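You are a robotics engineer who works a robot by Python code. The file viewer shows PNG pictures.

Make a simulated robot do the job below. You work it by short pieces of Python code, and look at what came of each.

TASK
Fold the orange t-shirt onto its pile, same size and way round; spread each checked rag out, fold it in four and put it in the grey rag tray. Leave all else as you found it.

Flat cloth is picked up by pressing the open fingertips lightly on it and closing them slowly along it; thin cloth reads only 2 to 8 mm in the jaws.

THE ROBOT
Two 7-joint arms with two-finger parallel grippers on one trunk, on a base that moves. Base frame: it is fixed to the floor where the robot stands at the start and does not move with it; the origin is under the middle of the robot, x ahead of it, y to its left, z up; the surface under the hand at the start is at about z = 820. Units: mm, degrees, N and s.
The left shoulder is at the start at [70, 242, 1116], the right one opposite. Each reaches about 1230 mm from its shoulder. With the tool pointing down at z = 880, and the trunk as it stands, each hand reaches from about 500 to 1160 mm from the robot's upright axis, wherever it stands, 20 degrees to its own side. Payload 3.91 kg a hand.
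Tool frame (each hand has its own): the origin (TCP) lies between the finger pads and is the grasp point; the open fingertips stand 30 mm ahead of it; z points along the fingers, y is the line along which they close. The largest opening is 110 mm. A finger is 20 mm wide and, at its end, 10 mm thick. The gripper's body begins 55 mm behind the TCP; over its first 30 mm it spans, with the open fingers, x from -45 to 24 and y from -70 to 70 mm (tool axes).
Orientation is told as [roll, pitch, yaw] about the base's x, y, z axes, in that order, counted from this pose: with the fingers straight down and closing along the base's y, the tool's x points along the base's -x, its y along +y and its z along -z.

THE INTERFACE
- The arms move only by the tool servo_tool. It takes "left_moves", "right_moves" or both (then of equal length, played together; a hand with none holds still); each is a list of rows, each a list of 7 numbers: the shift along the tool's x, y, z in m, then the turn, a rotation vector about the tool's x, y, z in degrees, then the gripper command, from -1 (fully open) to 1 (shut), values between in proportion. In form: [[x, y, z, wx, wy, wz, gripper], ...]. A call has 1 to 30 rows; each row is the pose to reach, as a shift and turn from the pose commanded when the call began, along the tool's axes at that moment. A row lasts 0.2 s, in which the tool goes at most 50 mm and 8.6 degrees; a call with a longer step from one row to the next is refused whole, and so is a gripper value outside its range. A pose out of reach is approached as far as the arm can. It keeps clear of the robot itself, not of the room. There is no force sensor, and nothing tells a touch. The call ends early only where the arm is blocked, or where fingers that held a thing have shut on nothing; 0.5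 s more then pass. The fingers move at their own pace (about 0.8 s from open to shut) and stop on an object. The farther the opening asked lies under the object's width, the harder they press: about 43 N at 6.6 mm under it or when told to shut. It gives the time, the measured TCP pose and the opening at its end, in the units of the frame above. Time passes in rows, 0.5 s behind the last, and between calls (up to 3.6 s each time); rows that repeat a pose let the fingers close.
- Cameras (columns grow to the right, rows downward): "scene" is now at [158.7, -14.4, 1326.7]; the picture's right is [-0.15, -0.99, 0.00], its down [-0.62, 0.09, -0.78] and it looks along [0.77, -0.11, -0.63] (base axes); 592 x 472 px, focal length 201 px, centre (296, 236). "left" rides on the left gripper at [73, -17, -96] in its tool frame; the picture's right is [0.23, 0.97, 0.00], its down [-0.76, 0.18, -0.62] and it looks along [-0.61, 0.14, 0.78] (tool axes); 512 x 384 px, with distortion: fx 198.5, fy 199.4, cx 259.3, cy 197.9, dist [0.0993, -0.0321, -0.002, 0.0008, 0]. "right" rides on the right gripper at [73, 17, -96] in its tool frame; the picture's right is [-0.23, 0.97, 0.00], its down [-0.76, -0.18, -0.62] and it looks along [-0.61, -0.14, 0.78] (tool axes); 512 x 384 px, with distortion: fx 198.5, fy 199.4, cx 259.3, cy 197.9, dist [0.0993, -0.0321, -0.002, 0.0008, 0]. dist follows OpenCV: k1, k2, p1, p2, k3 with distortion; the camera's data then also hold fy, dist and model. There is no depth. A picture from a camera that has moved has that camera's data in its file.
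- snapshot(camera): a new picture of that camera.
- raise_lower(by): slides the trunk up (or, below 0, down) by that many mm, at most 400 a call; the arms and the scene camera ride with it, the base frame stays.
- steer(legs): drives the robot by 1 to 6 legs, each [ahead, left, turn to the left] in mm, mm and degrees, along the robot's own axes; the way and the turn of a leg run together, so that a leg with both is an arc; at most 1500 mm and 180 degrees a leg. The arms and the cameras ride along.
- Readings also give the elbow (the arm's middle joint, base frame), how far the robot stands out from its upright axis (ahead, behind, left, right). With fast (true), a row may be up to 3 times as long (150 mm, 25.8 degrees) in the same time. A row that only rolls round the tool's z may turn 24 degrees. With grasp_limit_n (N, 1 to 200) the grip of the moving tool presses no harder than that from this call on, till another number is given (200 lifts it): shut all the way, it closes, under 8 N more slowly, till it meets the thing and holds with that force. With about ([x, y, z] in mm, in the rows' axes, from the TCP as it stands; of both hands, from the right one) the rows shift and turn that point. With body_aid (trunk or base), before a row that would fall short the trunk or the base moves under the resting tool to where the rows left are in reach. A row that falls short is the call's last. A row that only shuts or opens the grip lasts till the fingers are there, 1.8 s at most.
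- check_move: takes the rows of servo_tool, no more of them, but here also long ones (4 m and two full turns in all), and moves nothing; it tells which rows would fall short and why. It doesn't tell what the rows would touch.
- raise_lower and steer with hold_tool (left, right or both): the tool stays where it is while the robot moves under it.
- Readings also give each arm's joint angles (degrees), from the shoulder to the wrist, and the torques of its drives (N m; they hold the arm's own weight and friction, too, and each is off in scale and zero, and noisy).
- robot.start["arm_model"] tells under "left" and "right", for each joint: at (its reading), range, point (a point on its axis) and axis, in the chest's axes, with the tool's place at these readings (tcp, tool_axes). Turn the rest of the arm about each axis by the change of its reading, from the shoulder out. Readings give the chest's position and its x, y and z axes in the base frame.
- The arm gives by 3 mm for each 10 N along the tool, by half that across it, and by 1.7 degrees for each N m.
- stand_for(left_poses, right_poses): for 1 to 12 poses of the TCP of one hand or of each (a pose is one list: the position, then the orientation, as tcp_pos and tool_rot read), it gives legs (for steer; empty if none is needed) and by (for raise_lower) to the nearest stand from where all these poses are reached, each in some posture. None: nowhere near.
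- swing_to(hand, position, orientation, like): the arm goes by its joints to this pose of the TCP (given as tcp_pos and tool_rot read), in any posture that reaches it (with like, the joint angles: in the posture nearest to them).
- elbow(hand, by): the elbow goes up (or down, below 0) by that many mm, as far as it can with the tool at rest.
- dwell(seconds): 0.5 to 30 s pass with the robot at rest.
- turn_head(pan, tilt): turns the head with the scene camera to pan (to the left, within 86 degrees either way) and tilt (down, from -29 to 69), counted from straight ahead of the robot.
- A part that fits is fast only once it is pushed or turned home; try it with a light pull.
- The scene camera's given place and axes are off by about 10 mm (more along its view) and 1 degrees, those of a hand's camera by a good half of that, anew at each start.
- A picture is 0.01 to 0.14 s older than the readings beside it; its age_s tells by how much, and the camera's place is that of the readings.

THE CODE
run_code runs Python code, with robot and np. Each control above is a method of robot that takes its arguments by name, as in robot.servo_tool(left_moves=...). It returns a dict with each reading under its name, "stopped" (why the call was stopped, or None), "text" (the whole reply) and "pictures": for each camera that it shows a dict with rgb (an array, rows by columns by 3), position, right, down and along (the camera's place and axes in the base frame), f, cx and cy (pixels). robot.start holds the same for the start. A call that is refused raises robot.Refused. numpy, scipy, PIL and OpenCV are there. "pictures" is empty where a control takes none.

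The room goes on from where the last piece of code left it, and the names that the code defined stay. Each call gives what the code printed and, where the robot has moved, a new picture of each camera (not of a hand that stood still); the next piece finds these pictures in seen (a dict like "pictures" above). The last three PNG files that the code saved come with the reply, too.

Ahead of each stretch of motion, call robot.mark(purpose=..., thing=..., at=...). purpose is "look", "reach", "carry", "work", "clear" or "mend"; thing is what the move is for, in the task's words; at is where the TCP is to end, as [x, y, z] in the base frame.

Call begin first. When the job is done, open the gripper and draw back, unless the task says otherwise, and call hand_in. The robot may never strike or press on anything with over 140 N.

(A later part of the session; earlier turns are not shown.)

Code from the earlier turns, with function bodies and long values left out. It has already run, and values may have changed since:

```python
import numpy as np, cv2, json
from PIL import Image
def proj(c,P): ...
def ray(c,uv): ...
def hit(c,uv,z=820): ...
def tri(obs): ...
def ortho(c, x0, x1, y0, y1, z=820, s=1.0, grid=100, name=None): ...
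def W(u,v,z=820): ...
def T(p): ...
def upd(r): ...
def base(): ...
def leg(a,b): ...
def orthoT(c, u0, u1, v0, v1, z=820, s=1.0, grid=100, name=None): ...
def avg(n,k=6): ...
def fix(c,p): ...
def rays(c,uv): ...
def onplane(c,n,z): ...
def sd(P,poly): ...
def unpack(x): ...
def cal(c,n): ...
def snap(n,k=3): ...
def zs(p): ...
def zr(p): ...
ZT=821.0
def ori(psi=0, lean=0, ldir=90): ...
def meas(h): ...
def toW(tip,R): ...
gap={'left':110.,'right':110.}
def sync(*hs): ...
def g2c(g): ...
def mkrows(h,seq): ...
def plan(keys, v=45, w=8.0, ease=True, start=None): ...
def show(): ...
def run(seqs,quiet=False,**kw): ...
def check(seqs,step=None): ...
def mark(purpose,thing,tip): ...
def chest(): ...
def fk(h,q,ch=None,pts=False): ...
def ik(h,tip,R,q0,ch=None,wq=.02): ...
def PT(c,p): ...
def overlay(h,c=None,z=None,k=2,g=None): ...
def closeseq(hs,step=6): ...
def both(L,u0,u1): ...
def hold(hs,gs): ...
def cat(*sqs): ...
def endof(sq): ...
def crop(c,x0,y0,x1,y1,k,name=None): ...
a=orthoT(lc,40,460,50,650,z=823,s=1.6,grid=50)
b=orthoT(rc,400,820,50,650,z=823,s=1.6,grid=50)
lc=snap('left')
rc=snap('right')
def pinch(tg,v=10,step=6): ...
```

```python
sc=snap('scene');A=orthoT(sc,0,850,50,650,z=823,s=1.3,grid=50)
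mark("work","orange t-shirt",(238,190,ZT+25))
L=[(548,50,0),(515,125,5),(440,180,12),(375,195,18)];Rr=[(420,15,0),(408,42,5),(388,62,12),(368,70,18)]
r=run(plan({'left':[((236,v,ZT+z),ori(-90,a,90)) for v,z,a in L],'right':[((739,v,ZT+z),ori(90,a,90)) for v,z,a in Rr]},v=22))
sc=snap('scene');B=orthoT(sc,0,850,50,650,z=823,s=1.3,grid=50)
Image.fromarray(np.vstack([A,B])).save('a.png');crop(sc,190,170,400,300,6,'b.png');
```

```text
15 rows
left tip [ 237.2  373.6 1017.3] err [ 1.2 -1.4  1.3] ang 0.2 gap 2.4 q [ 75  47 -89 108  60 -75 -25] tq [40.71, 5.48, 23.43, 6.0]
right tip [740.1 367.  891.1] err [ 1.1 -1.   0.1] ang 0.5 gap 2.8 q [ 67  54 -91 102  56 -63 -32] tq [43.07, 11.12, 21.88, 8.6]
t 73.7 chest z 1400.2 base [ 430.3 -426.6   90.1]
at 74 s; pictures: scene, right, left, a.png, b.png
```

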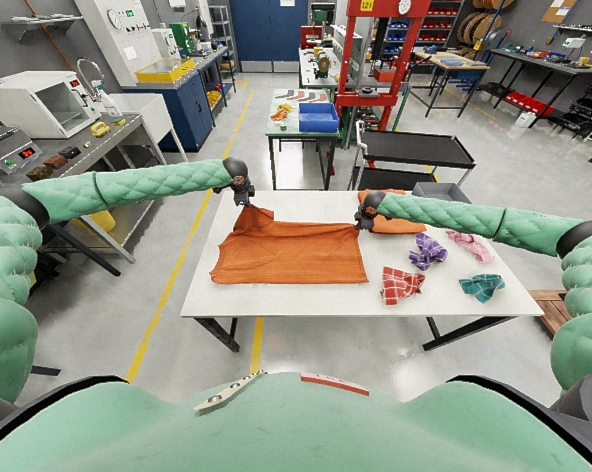

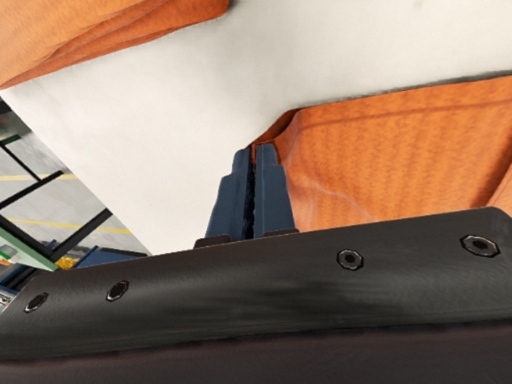

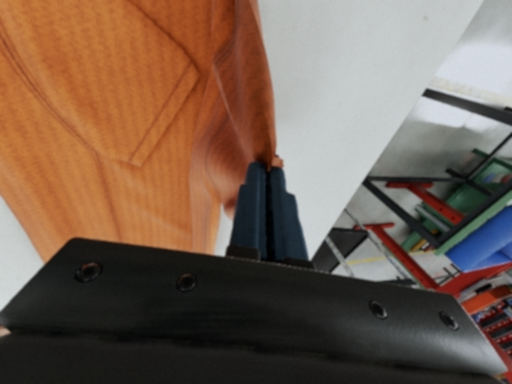

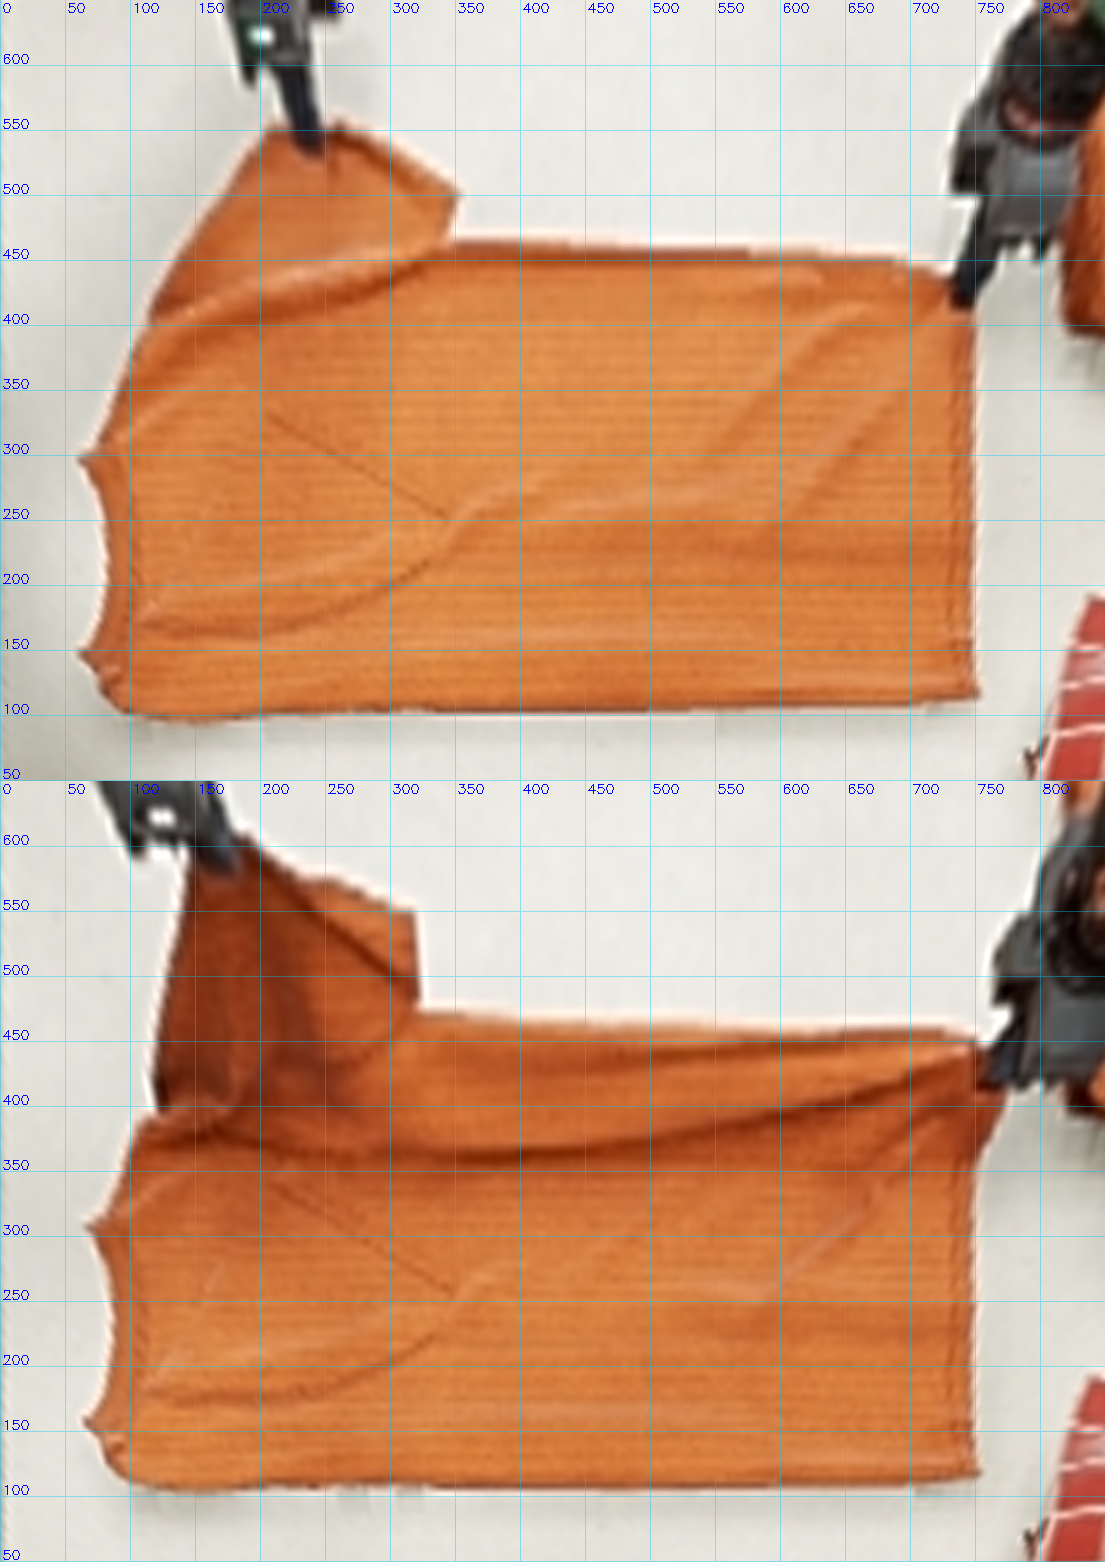

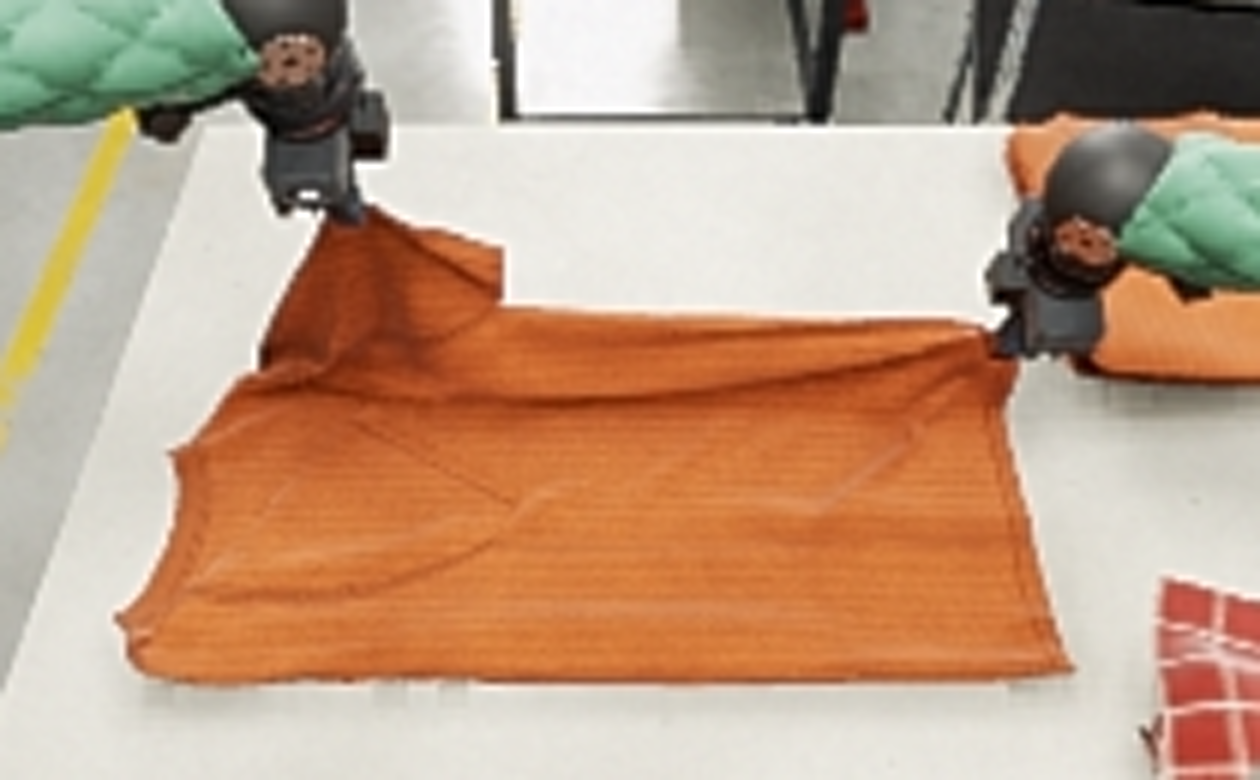

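```python
L=[(205,345,190,20),(195,270,160,28)];Rr=[(741,355,70,20),(743,325,58,28)]
r=run(plan({'left':[((u,v,ZT+z),ori(-90,a,90)) for u,v,z,a in L],'right':[((u,v,ZT+z),ori(90,a,90)) for u,v,z,a in Rr]},v=20))
sc=snap('scene');B=orthoT(sc,0,850,50,650,z=823,s=1.3,grid=50,name='a.png');crop(sc,190,170,400,300,6,'b.png');
```

```text
8 rows
left tip [196.2 268.3 982.2] err [ 1.2 -1.7  1.2] ang 0.2 gap 2.4 q [ 69  57 -92 124  41 -71 -14] tq [32.28, 8.59, 21.29, 7.59]
right tip [743.2 324.9 879.3] err [ 0.2 -0.1  0.3] ang 0.3 gap 2.8 q [ 62  58 -92 110  38 -58 -22] tq [37.88, 13.22, 20.26, 9.08]
t 76.9 chest z 1400.5 base [ 430.3 -426.6   90.1]
at 78 s; pictures: scene, right, left, a.png, b.png
```

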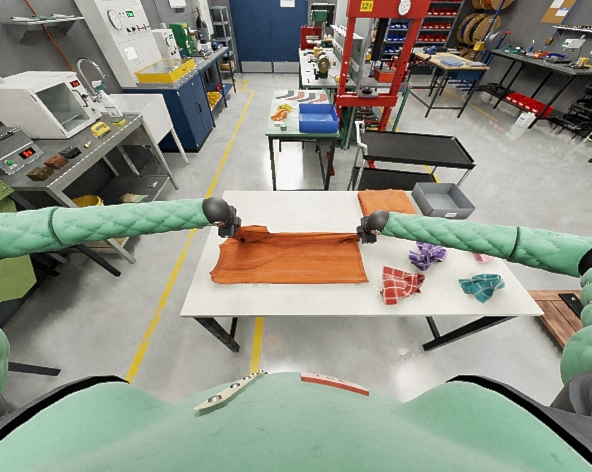

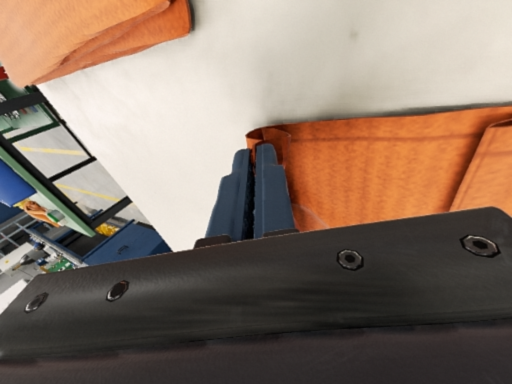

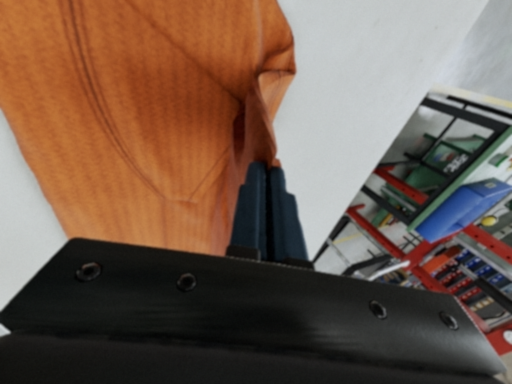

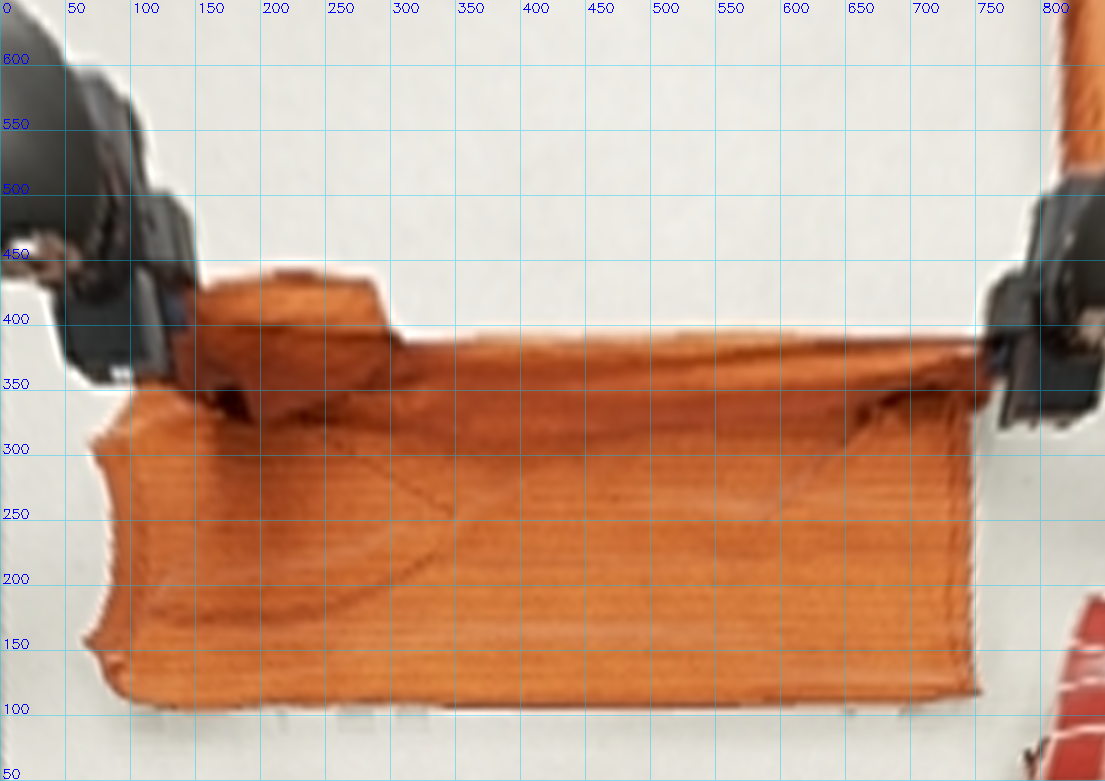

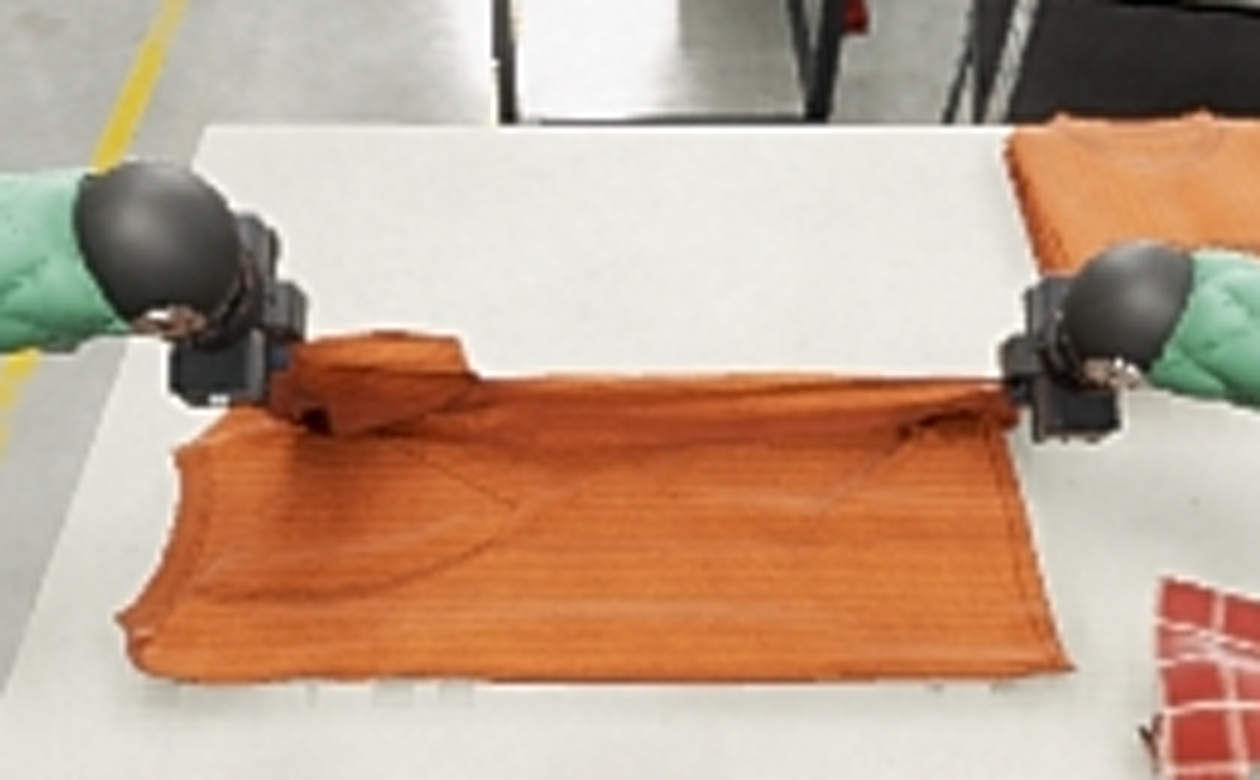

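```python
rc=snap('right');lc=snap('left')
print([T(hit(rc,(246,135),z)) for z in (823,835,845)],[T(hit(lc,(296,70),z)) for z in (823,840,860)])
L=[(197,212,100,36),(207,185,32,42)];Rr=[(743,312,42,36),(742,308,22,42)]
r=run(plan({'left':[((u,v,ZT+z),ori(-90,a,90)) for u,v,z,a in L],'right':[((u,v,ZT+z),ori(90,a,90)) for u,v,z,a in Rr]},v=20))
sc=snap('scene');B=orthoT(sc,0,850,50,650,z=830,s=1.3,grid=50,name='a.png');crop(sc,190,170,400,300,6,'b.png');
```

```text
[array([738.8, 366.6, 823. ]), array([744.2, 357.6, 835. ]), array([748.6, 350.1, 845. ])] [array([150.3, 391.4, 823. ]), array([148.6, 378.5, 840. ]), array([146.7, 363.4, 860. ])]
10 rows
left tip [207.7 183.  854.5] err [ 0.7 -2.   1.5] ang 0.3 gap 2.4 q [ 53  57 -99 126   4 -69   4] tq [25.46, 13.55, 17.38, 12.18]
right tip [742.7 307.7 842.6] err [ 0.7 -0.3 -0.4] ang 0.1 gap 2.8 q [ 52  59 -90 112  12 -54  -8] tq [34.66, 16.65, 19.05, 11.43]
t 83.0 chest z 1400.2 base [ 430.3 -426.6   90.1]
at 84 s; pictures: scene, right, left, a.png, b.png
```

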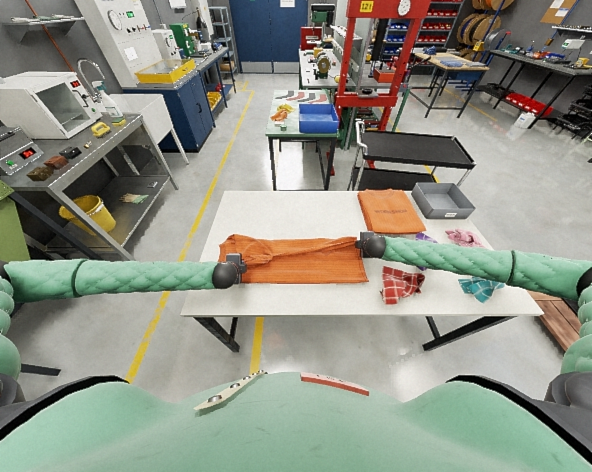

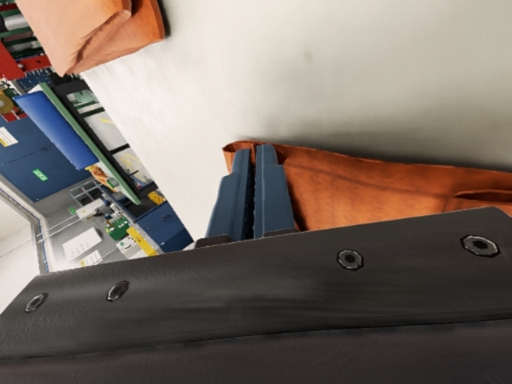

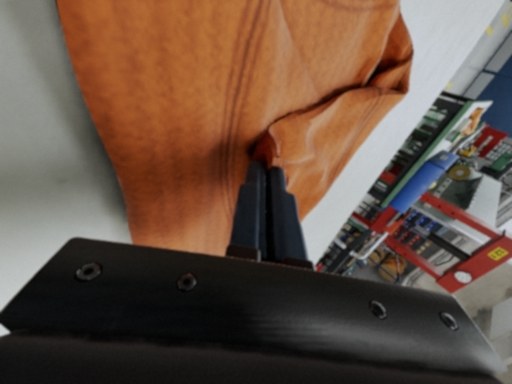

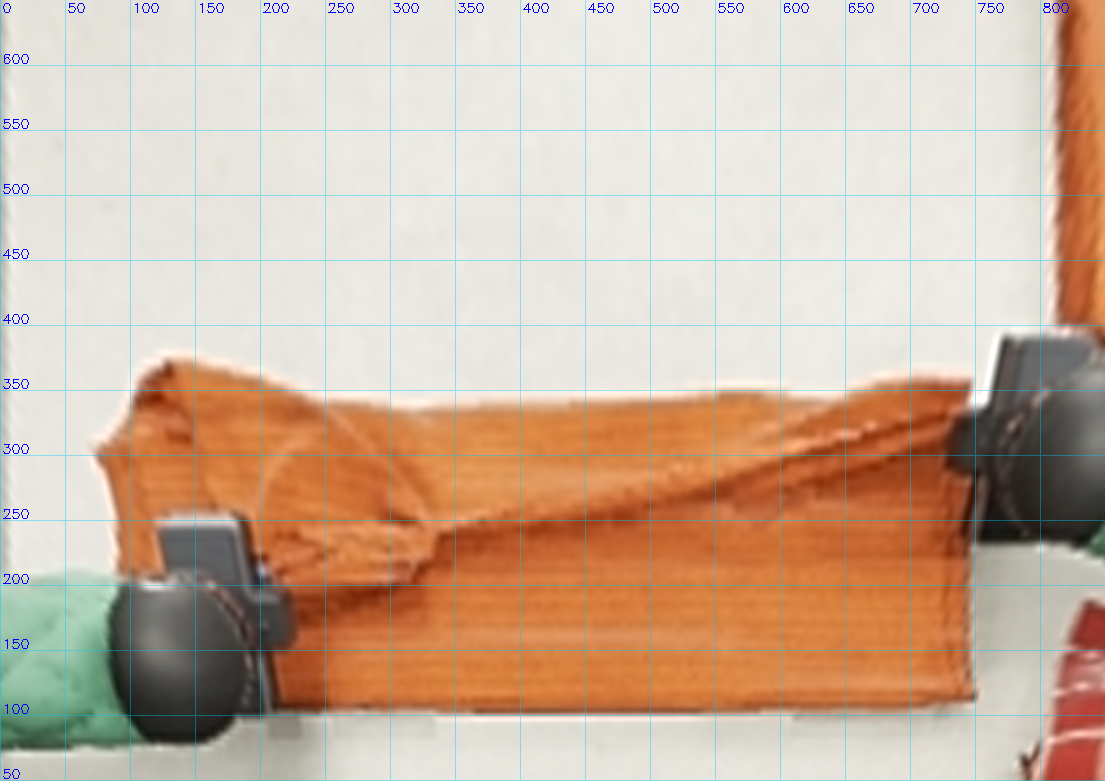

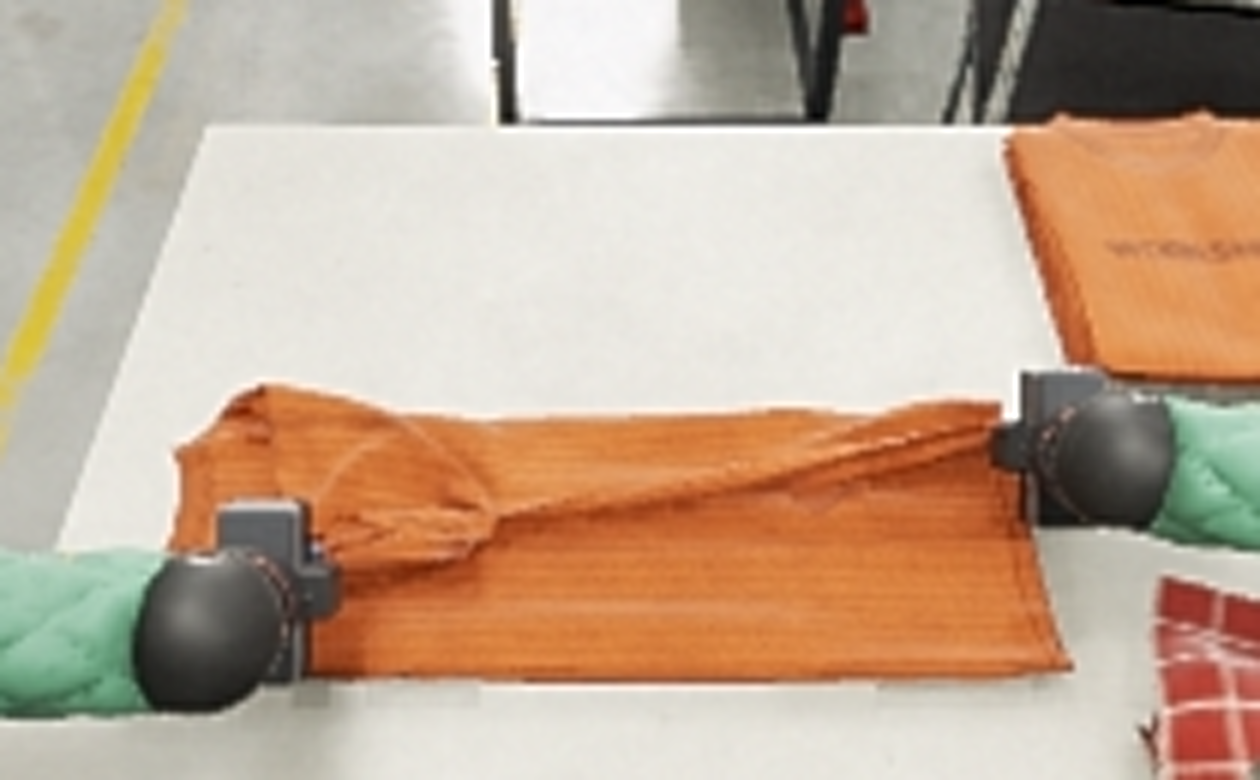

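```python
mark("clear","orange t-shirt",(300,240,ZT+170))
a=hold(['left','right'],[24])
b=plan({'left':[((205,155,ZT+48),),((230,150,ZT+110),ori(-90,25,90),38),((300,240,ZT+170),ori(-90))],'right':[((744,278,ZT+42),),((735,265,ZT+110),ori(90,25,90),38),((690,280,ZT+170),ori(90))]},v=[15,35,45],start=endof(a))
r=run(cat(a,b))
def look(u0=0,u1=850,v0=50,v1=450,z=830,s=1.5,cams=('scene','left','right')):
    global sc,lc,rc
    sc=snap('scene');lc=snap('left');rc=snap('right')
    d=dict(scene=sc,left=lc,right=rc)
    ims=[orthoT(d[n],u0,u1,v0,v1,z=z,s=s,grid=50) for n in cams]
    Image.fromarray(np.vstack(ims) if (u1-u0)>1.3*(v1-v0) else np.hstack(ims)).save('a.png')
look(s=1.3);crop(lc,60,0,400,270,4,'b.png');crop(rc,120,0,460,250,4,'c.png');
```

```text
11 rows
left tip [300.6 239.2 991.6] err [ 0.6 -0.8  0.6] ang 0.3 gap 38.4 q [ 71  44 -88 115  72 -86 -18] tq [38.04, 5.99, 22.02, 7.0]
right tip [689.6 281.  989.6] err [-0.4  1.  -1.4] ang 0.2 gap 37.6 q [ 72  54 -88 111  75 -82 -32] tq [43.04, 7.89, 21.88, 8.0]
t 88.5 chest z 1400.1 base [ 430.3 -426.5   90.1]
at 88 s; pictures: scene, right, left, a.png, b.png, c.png
```

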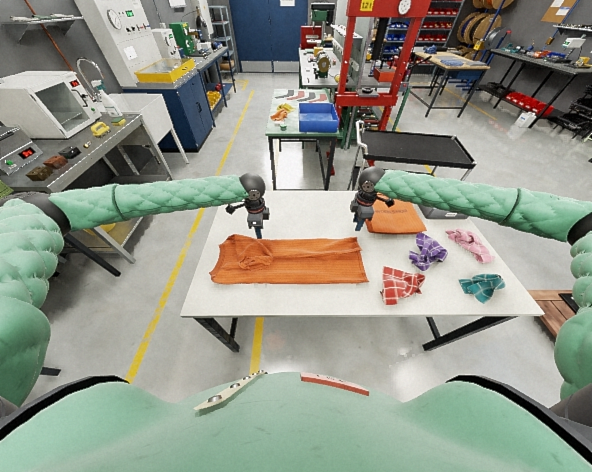

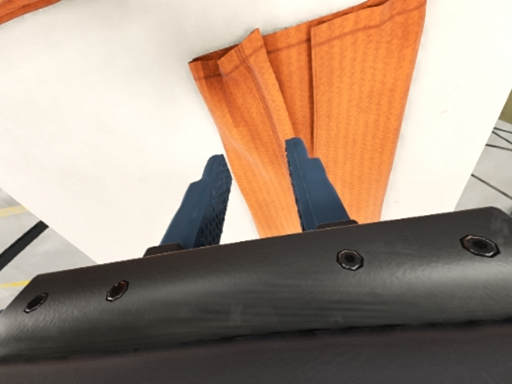

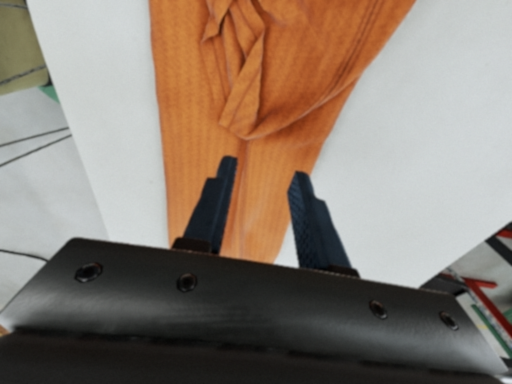

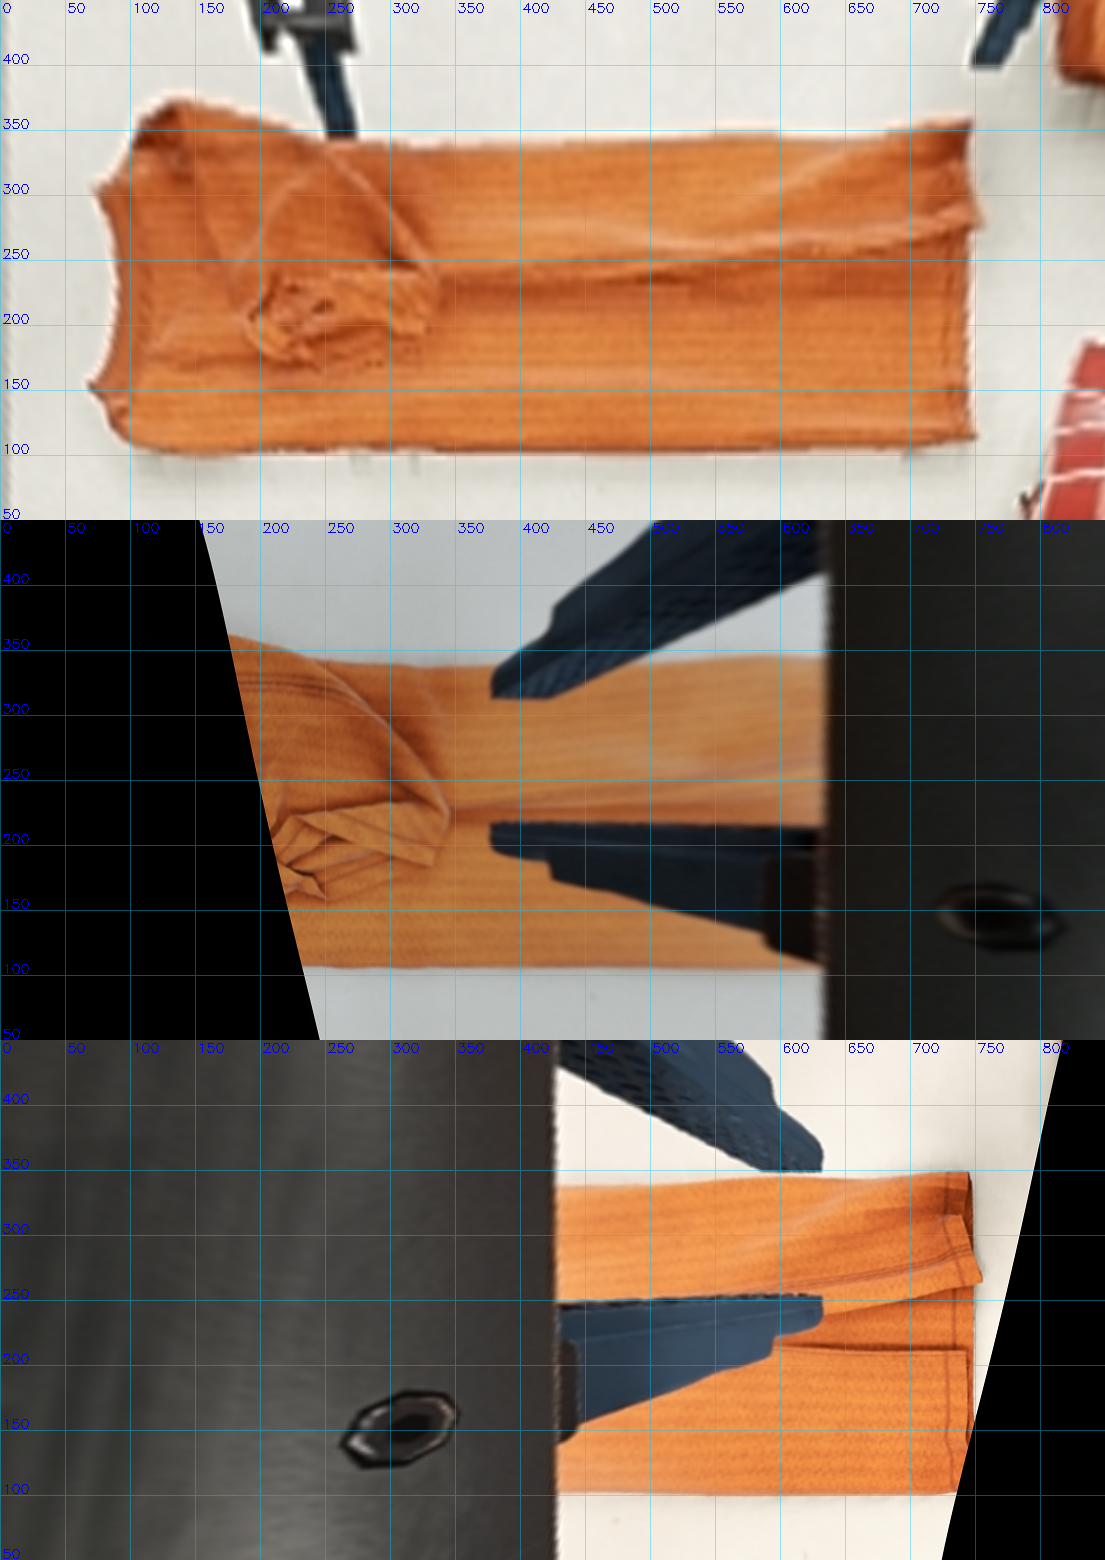

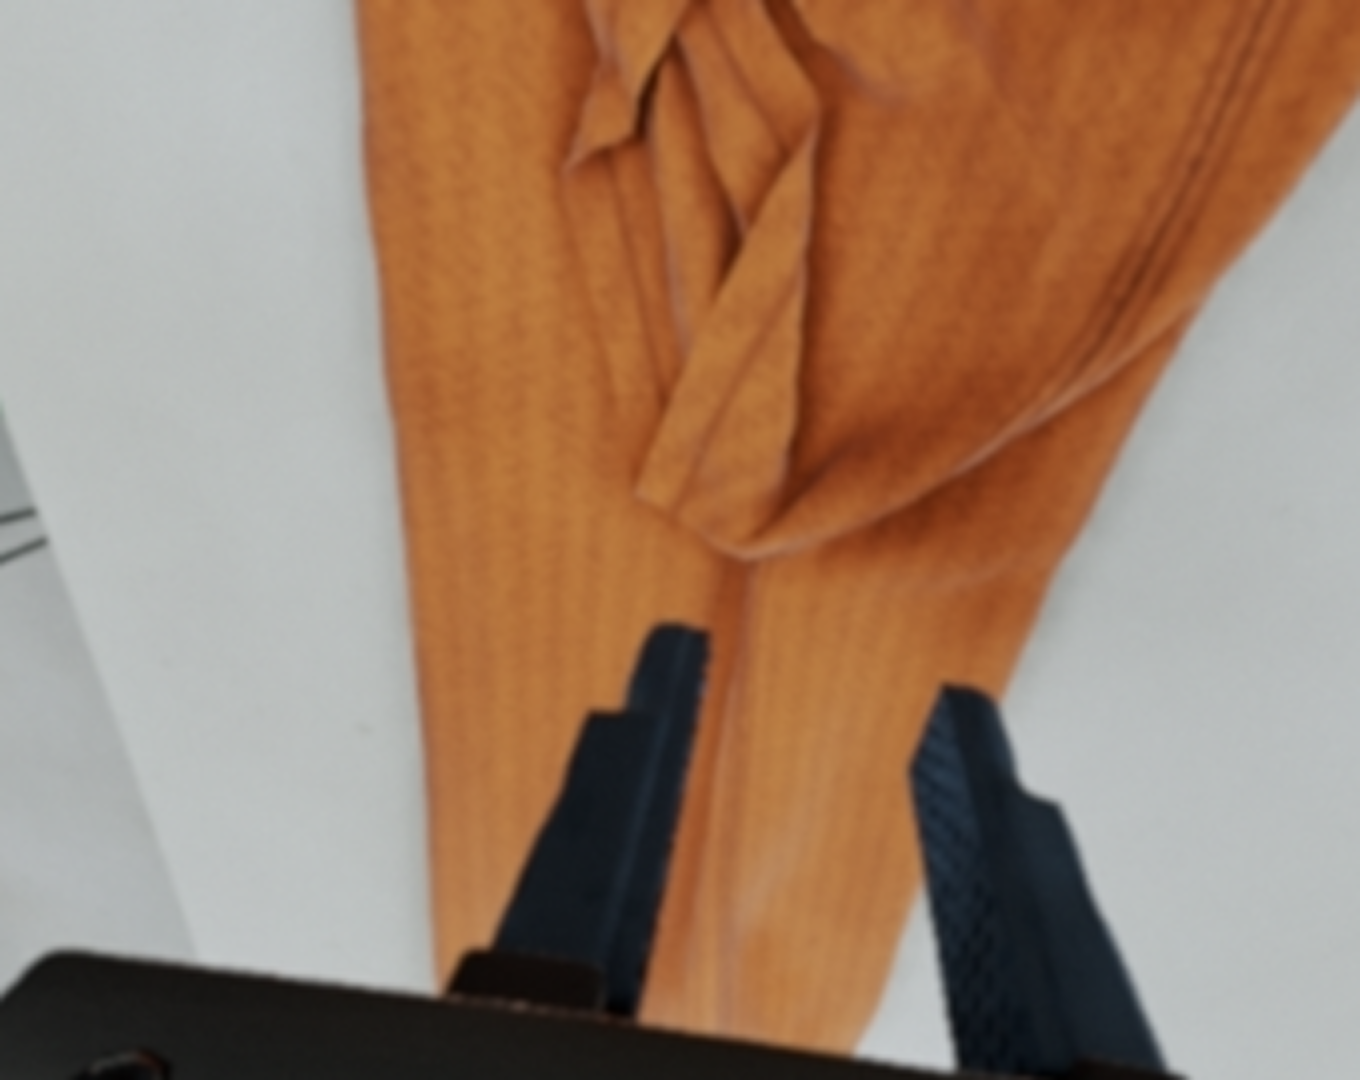

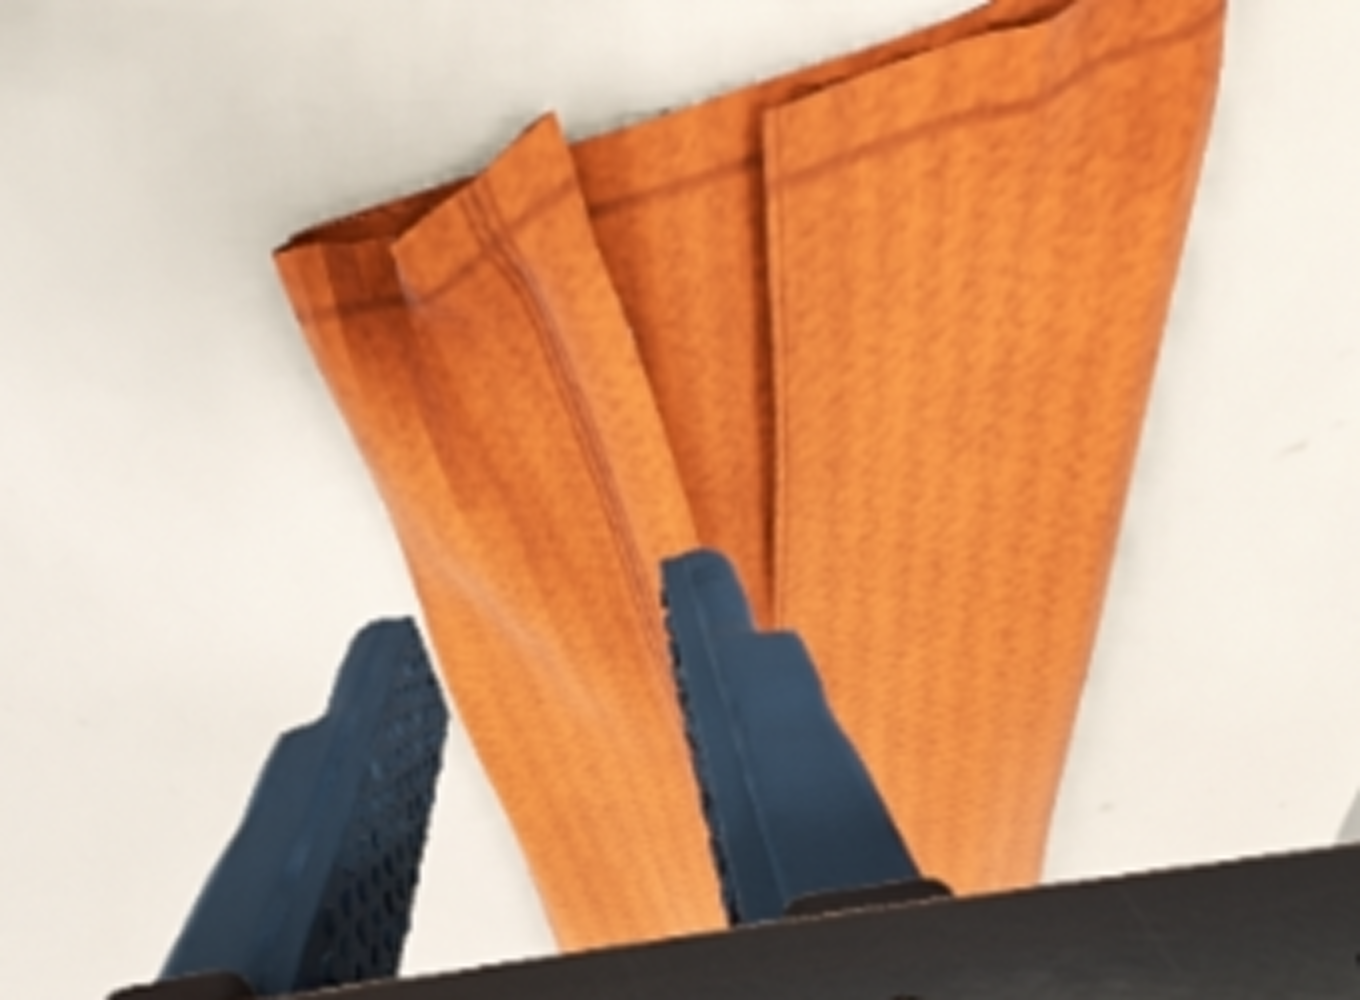

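```python
lc0,rc0,sc0=lc,rc,sc
mark("mend","orange t-shirt",(318,205,ZT+14))
r=run(plan({'left':[((316,205,ZT+55),None,56)],'right':[((736,274,ZT+55),None,42)]}))
lc=snap('left');rc=snap('right');sc=snap('scene')
Image.fromarray(overlay('left',lc,k=3,z=836)[:850]).save('a.png');Image.fromarray(overlay('right',rc,k=3,z=836)[:850]).save('b.png')
```

```text
4 rows
left tip [316.2 203.7 877.2] err [ 0.2 -1.3  1.2] ang 0.5 gap 56.4 q [ 64  42 -93 113  64 -79 -16] tq [37.22, 5.37, 21.52, 8.97]
right tip [736.  273.8 876.2] err [-0.  -0.2  0.2] ang 0.2 gap 41.6 q [ 65  55 -91 106  70 -73 -37] tq [42.12, 10.8, 21.02, 9.02]
t 90.7 chest z 1400.6 base [ 430.3 -426.6   90.1]
at 91 s; pictures: scene, right, left, a.png, b.png
```

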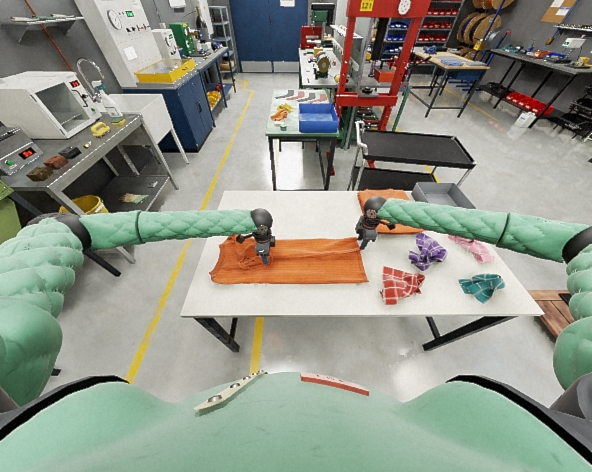

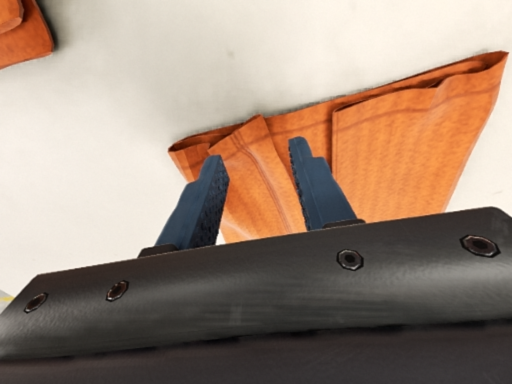

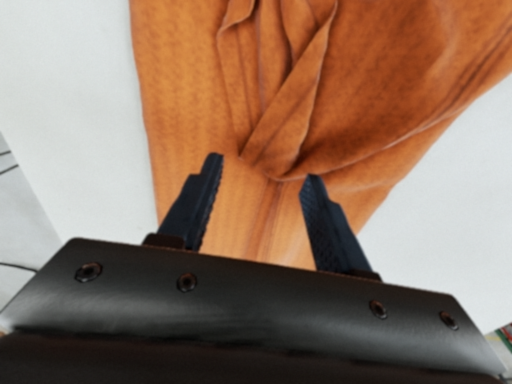

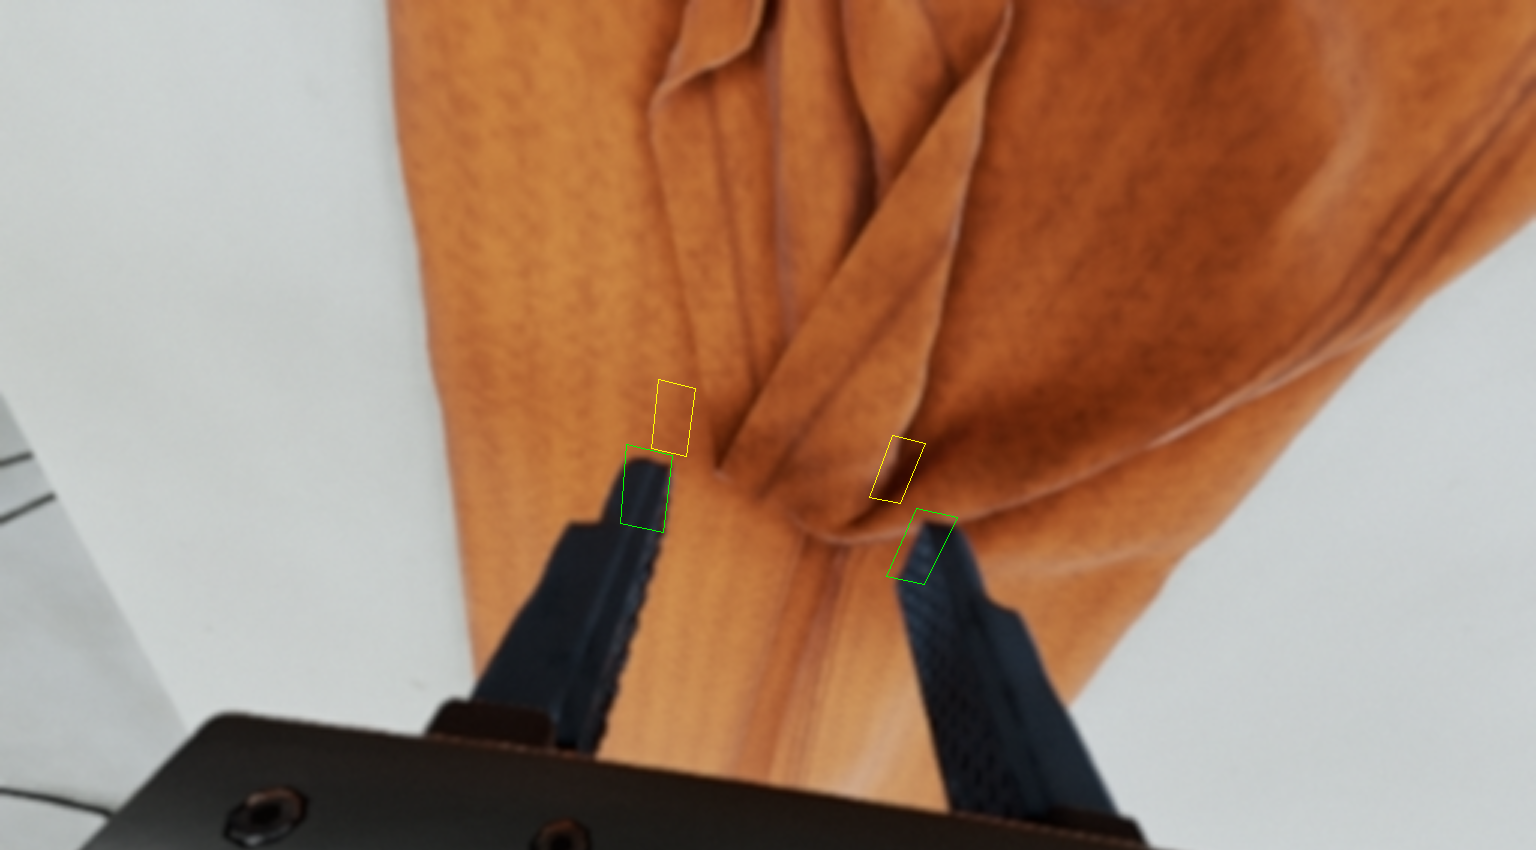

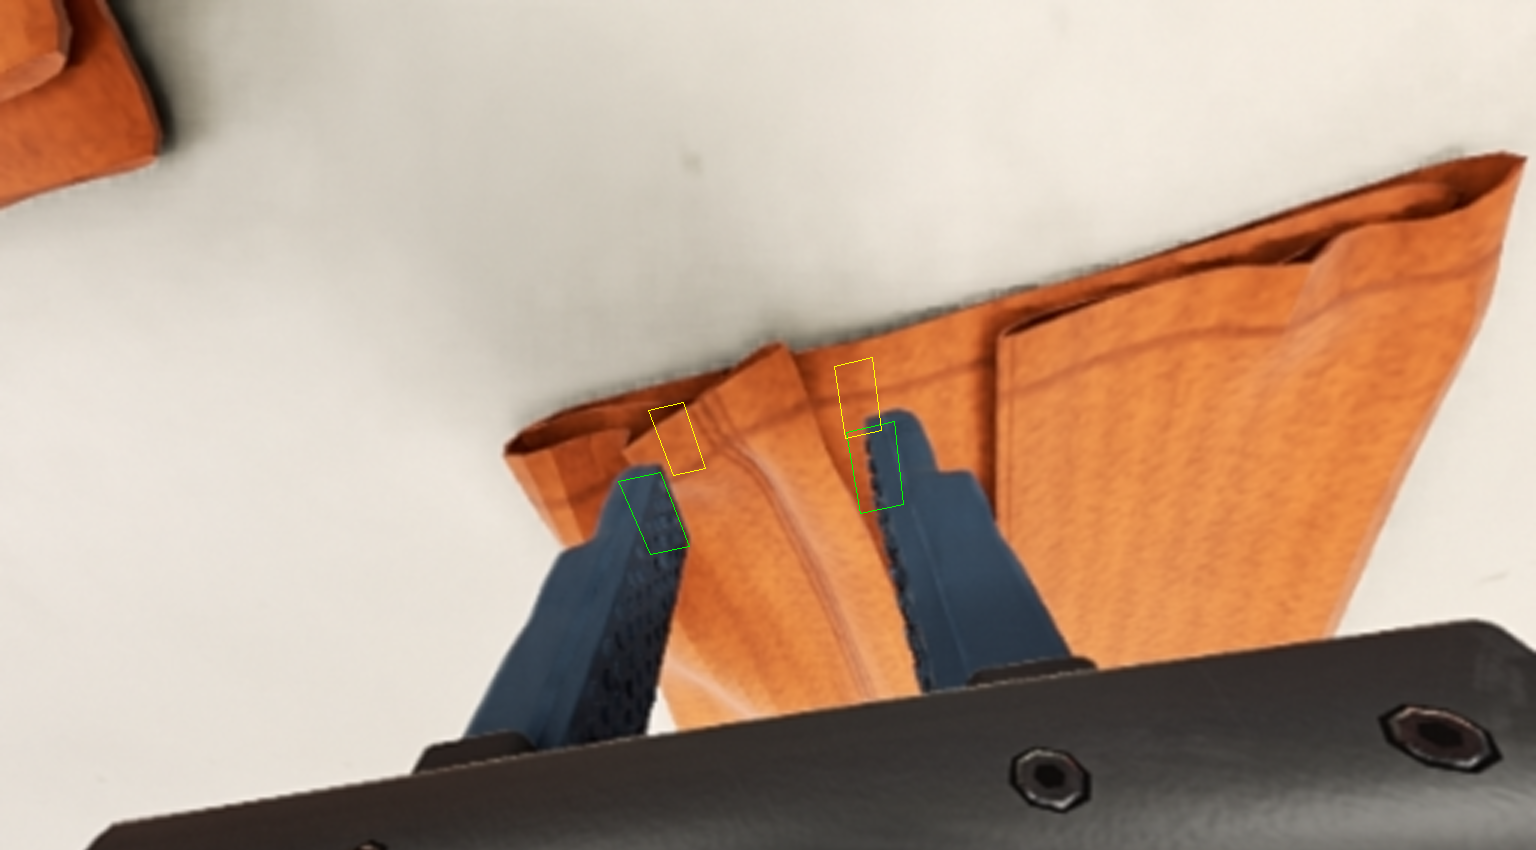

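```python
def z4(p,x0,y0=0,k=4): return (x0+(p[0]+.5)/k-.5,y0+(p[1]+.5)/k-.5)
for n,a,b in [('cuff',(638,495),(720,472)),('armpit',(745,558),(845,543)),('tip',(567,170),(652,105)),('x',(820,105),(1010,10))]:
    p,e=tri([(lc0,z4(a,60)),(lc,z4(b,0,0,3))]);print(n,T(p),np.array(e))
for n,a,b in [('hem',(553,112),(780,343)),('kink',(392,240),(625,452)),('seam',(478,175),(705,393)),('nearflap',(765,108),(1000,333)),('loop',(274,253),(504,452))]:
    p,e=tri([(rc0,z4(a,120)),(rc,z4(b,0,0,3))]);print(n,T(p),np.array(e))
```

```text
cuff [331.2 185.8 831.7] [0.4 0.4]
armpit [336.2 225.5 850.1] [0.8 0.8]
tip [252.4 157.1 821.5] [0.1 0.1]
x [224.  223.3 841.5] [0.5 0.5]
hem [755.5 264.6 839.3] [0.6 0.6]
kink [741.  310.9 848.7] [0.2 0.2]
seam [748.5 286.3 841.3] [0.6 0.6]
nearflap [743.6 211.4 835.3] [0.2 0.2]
loop [745.1 344.9 842.2] [0.3 0.3]
at 91 s; pictures: none, as the robot has not moved
```

```python
r=pinch({'left':(320,207,833),'right':(737,276,830)},v=14,step=7)
```

```text
15 rows
left tip [320.3 206.1 834.2] err [ 0.3 -0.9  1.2] ang 0.2 gap 4.0 q [ 62  40 -94 110  61 -77 -17] tq [37.13, 7.12, 20.3, 9.77]
right tip [737.2 275.7 829.9] err [ 0.2 -0.3 -0.1] ang 0.3 gap 2.4 q [ 63  54 -93 102  68 -70 -37] tq [41.28, 11.77, 20.69, 9.49]
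t 100.0 chest z 1400.3 base [ 430.3 -426.6   90.1]
at 100 s; pictures: scene, right, left
```

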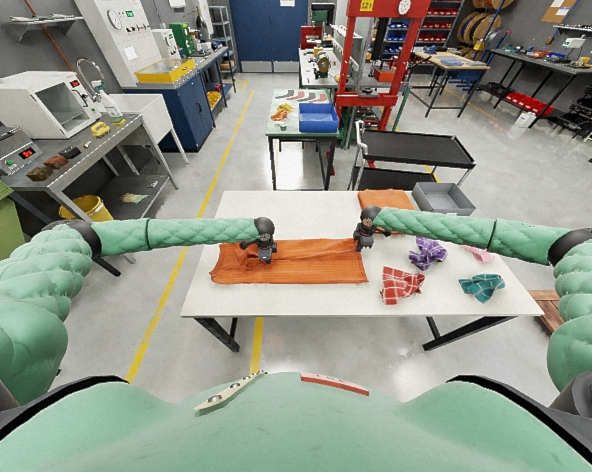

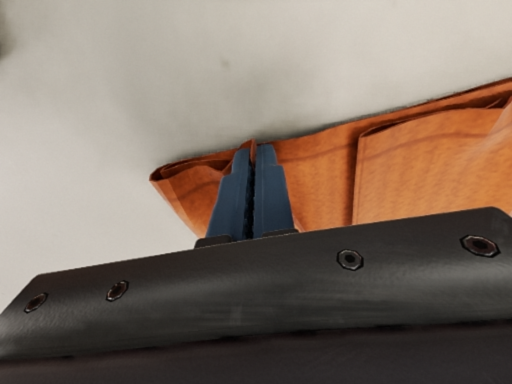

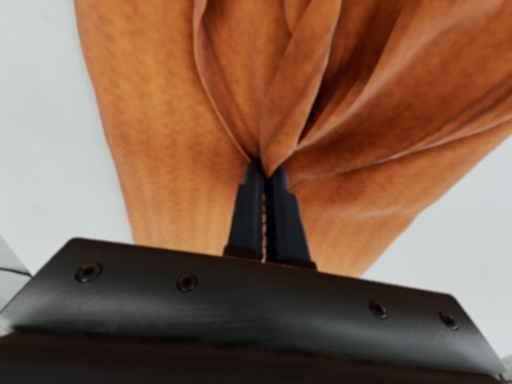

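```python
L=[(322,225,55),(326,280,110),(330,345,140),(331,385,130)];Rr=[(737,285,35),(738,310,62),(738,345,78),(738,368,68)]
r=run(plan({'left':[((u,v,ZT+z),) for u,v,z in L],'right':[((u,v,ZT+z),) for u,v,z in Rr]},v=20))
look(s=1.3,v1=520,cams=('scene',));crop(sc,190,170,400,300,6,'b.png');
```

```text
14 rows
left tip [331.6 383.2 952.6] err [ 0.6 -1.8  1.6] ang 0.2 gap 4.0 q [ 71  34 -88  93  74 -83 -30] tq [46.2, 4.2, 23.11, 6.84]
right tip [738.4 368.1 888.6] err [ 0.4  0.1 -0.4] ang 0.2 gap 2.4 q [ 68  49 -90  93  74 -75 -44] tq [47.92, 9.3, 21.91, 7.59]
t 103.4 chest z 1400.7 base [ 430.3 -426.6   90.1]
at 104 s; pictures: scene, right, left, a.png, b.png
```

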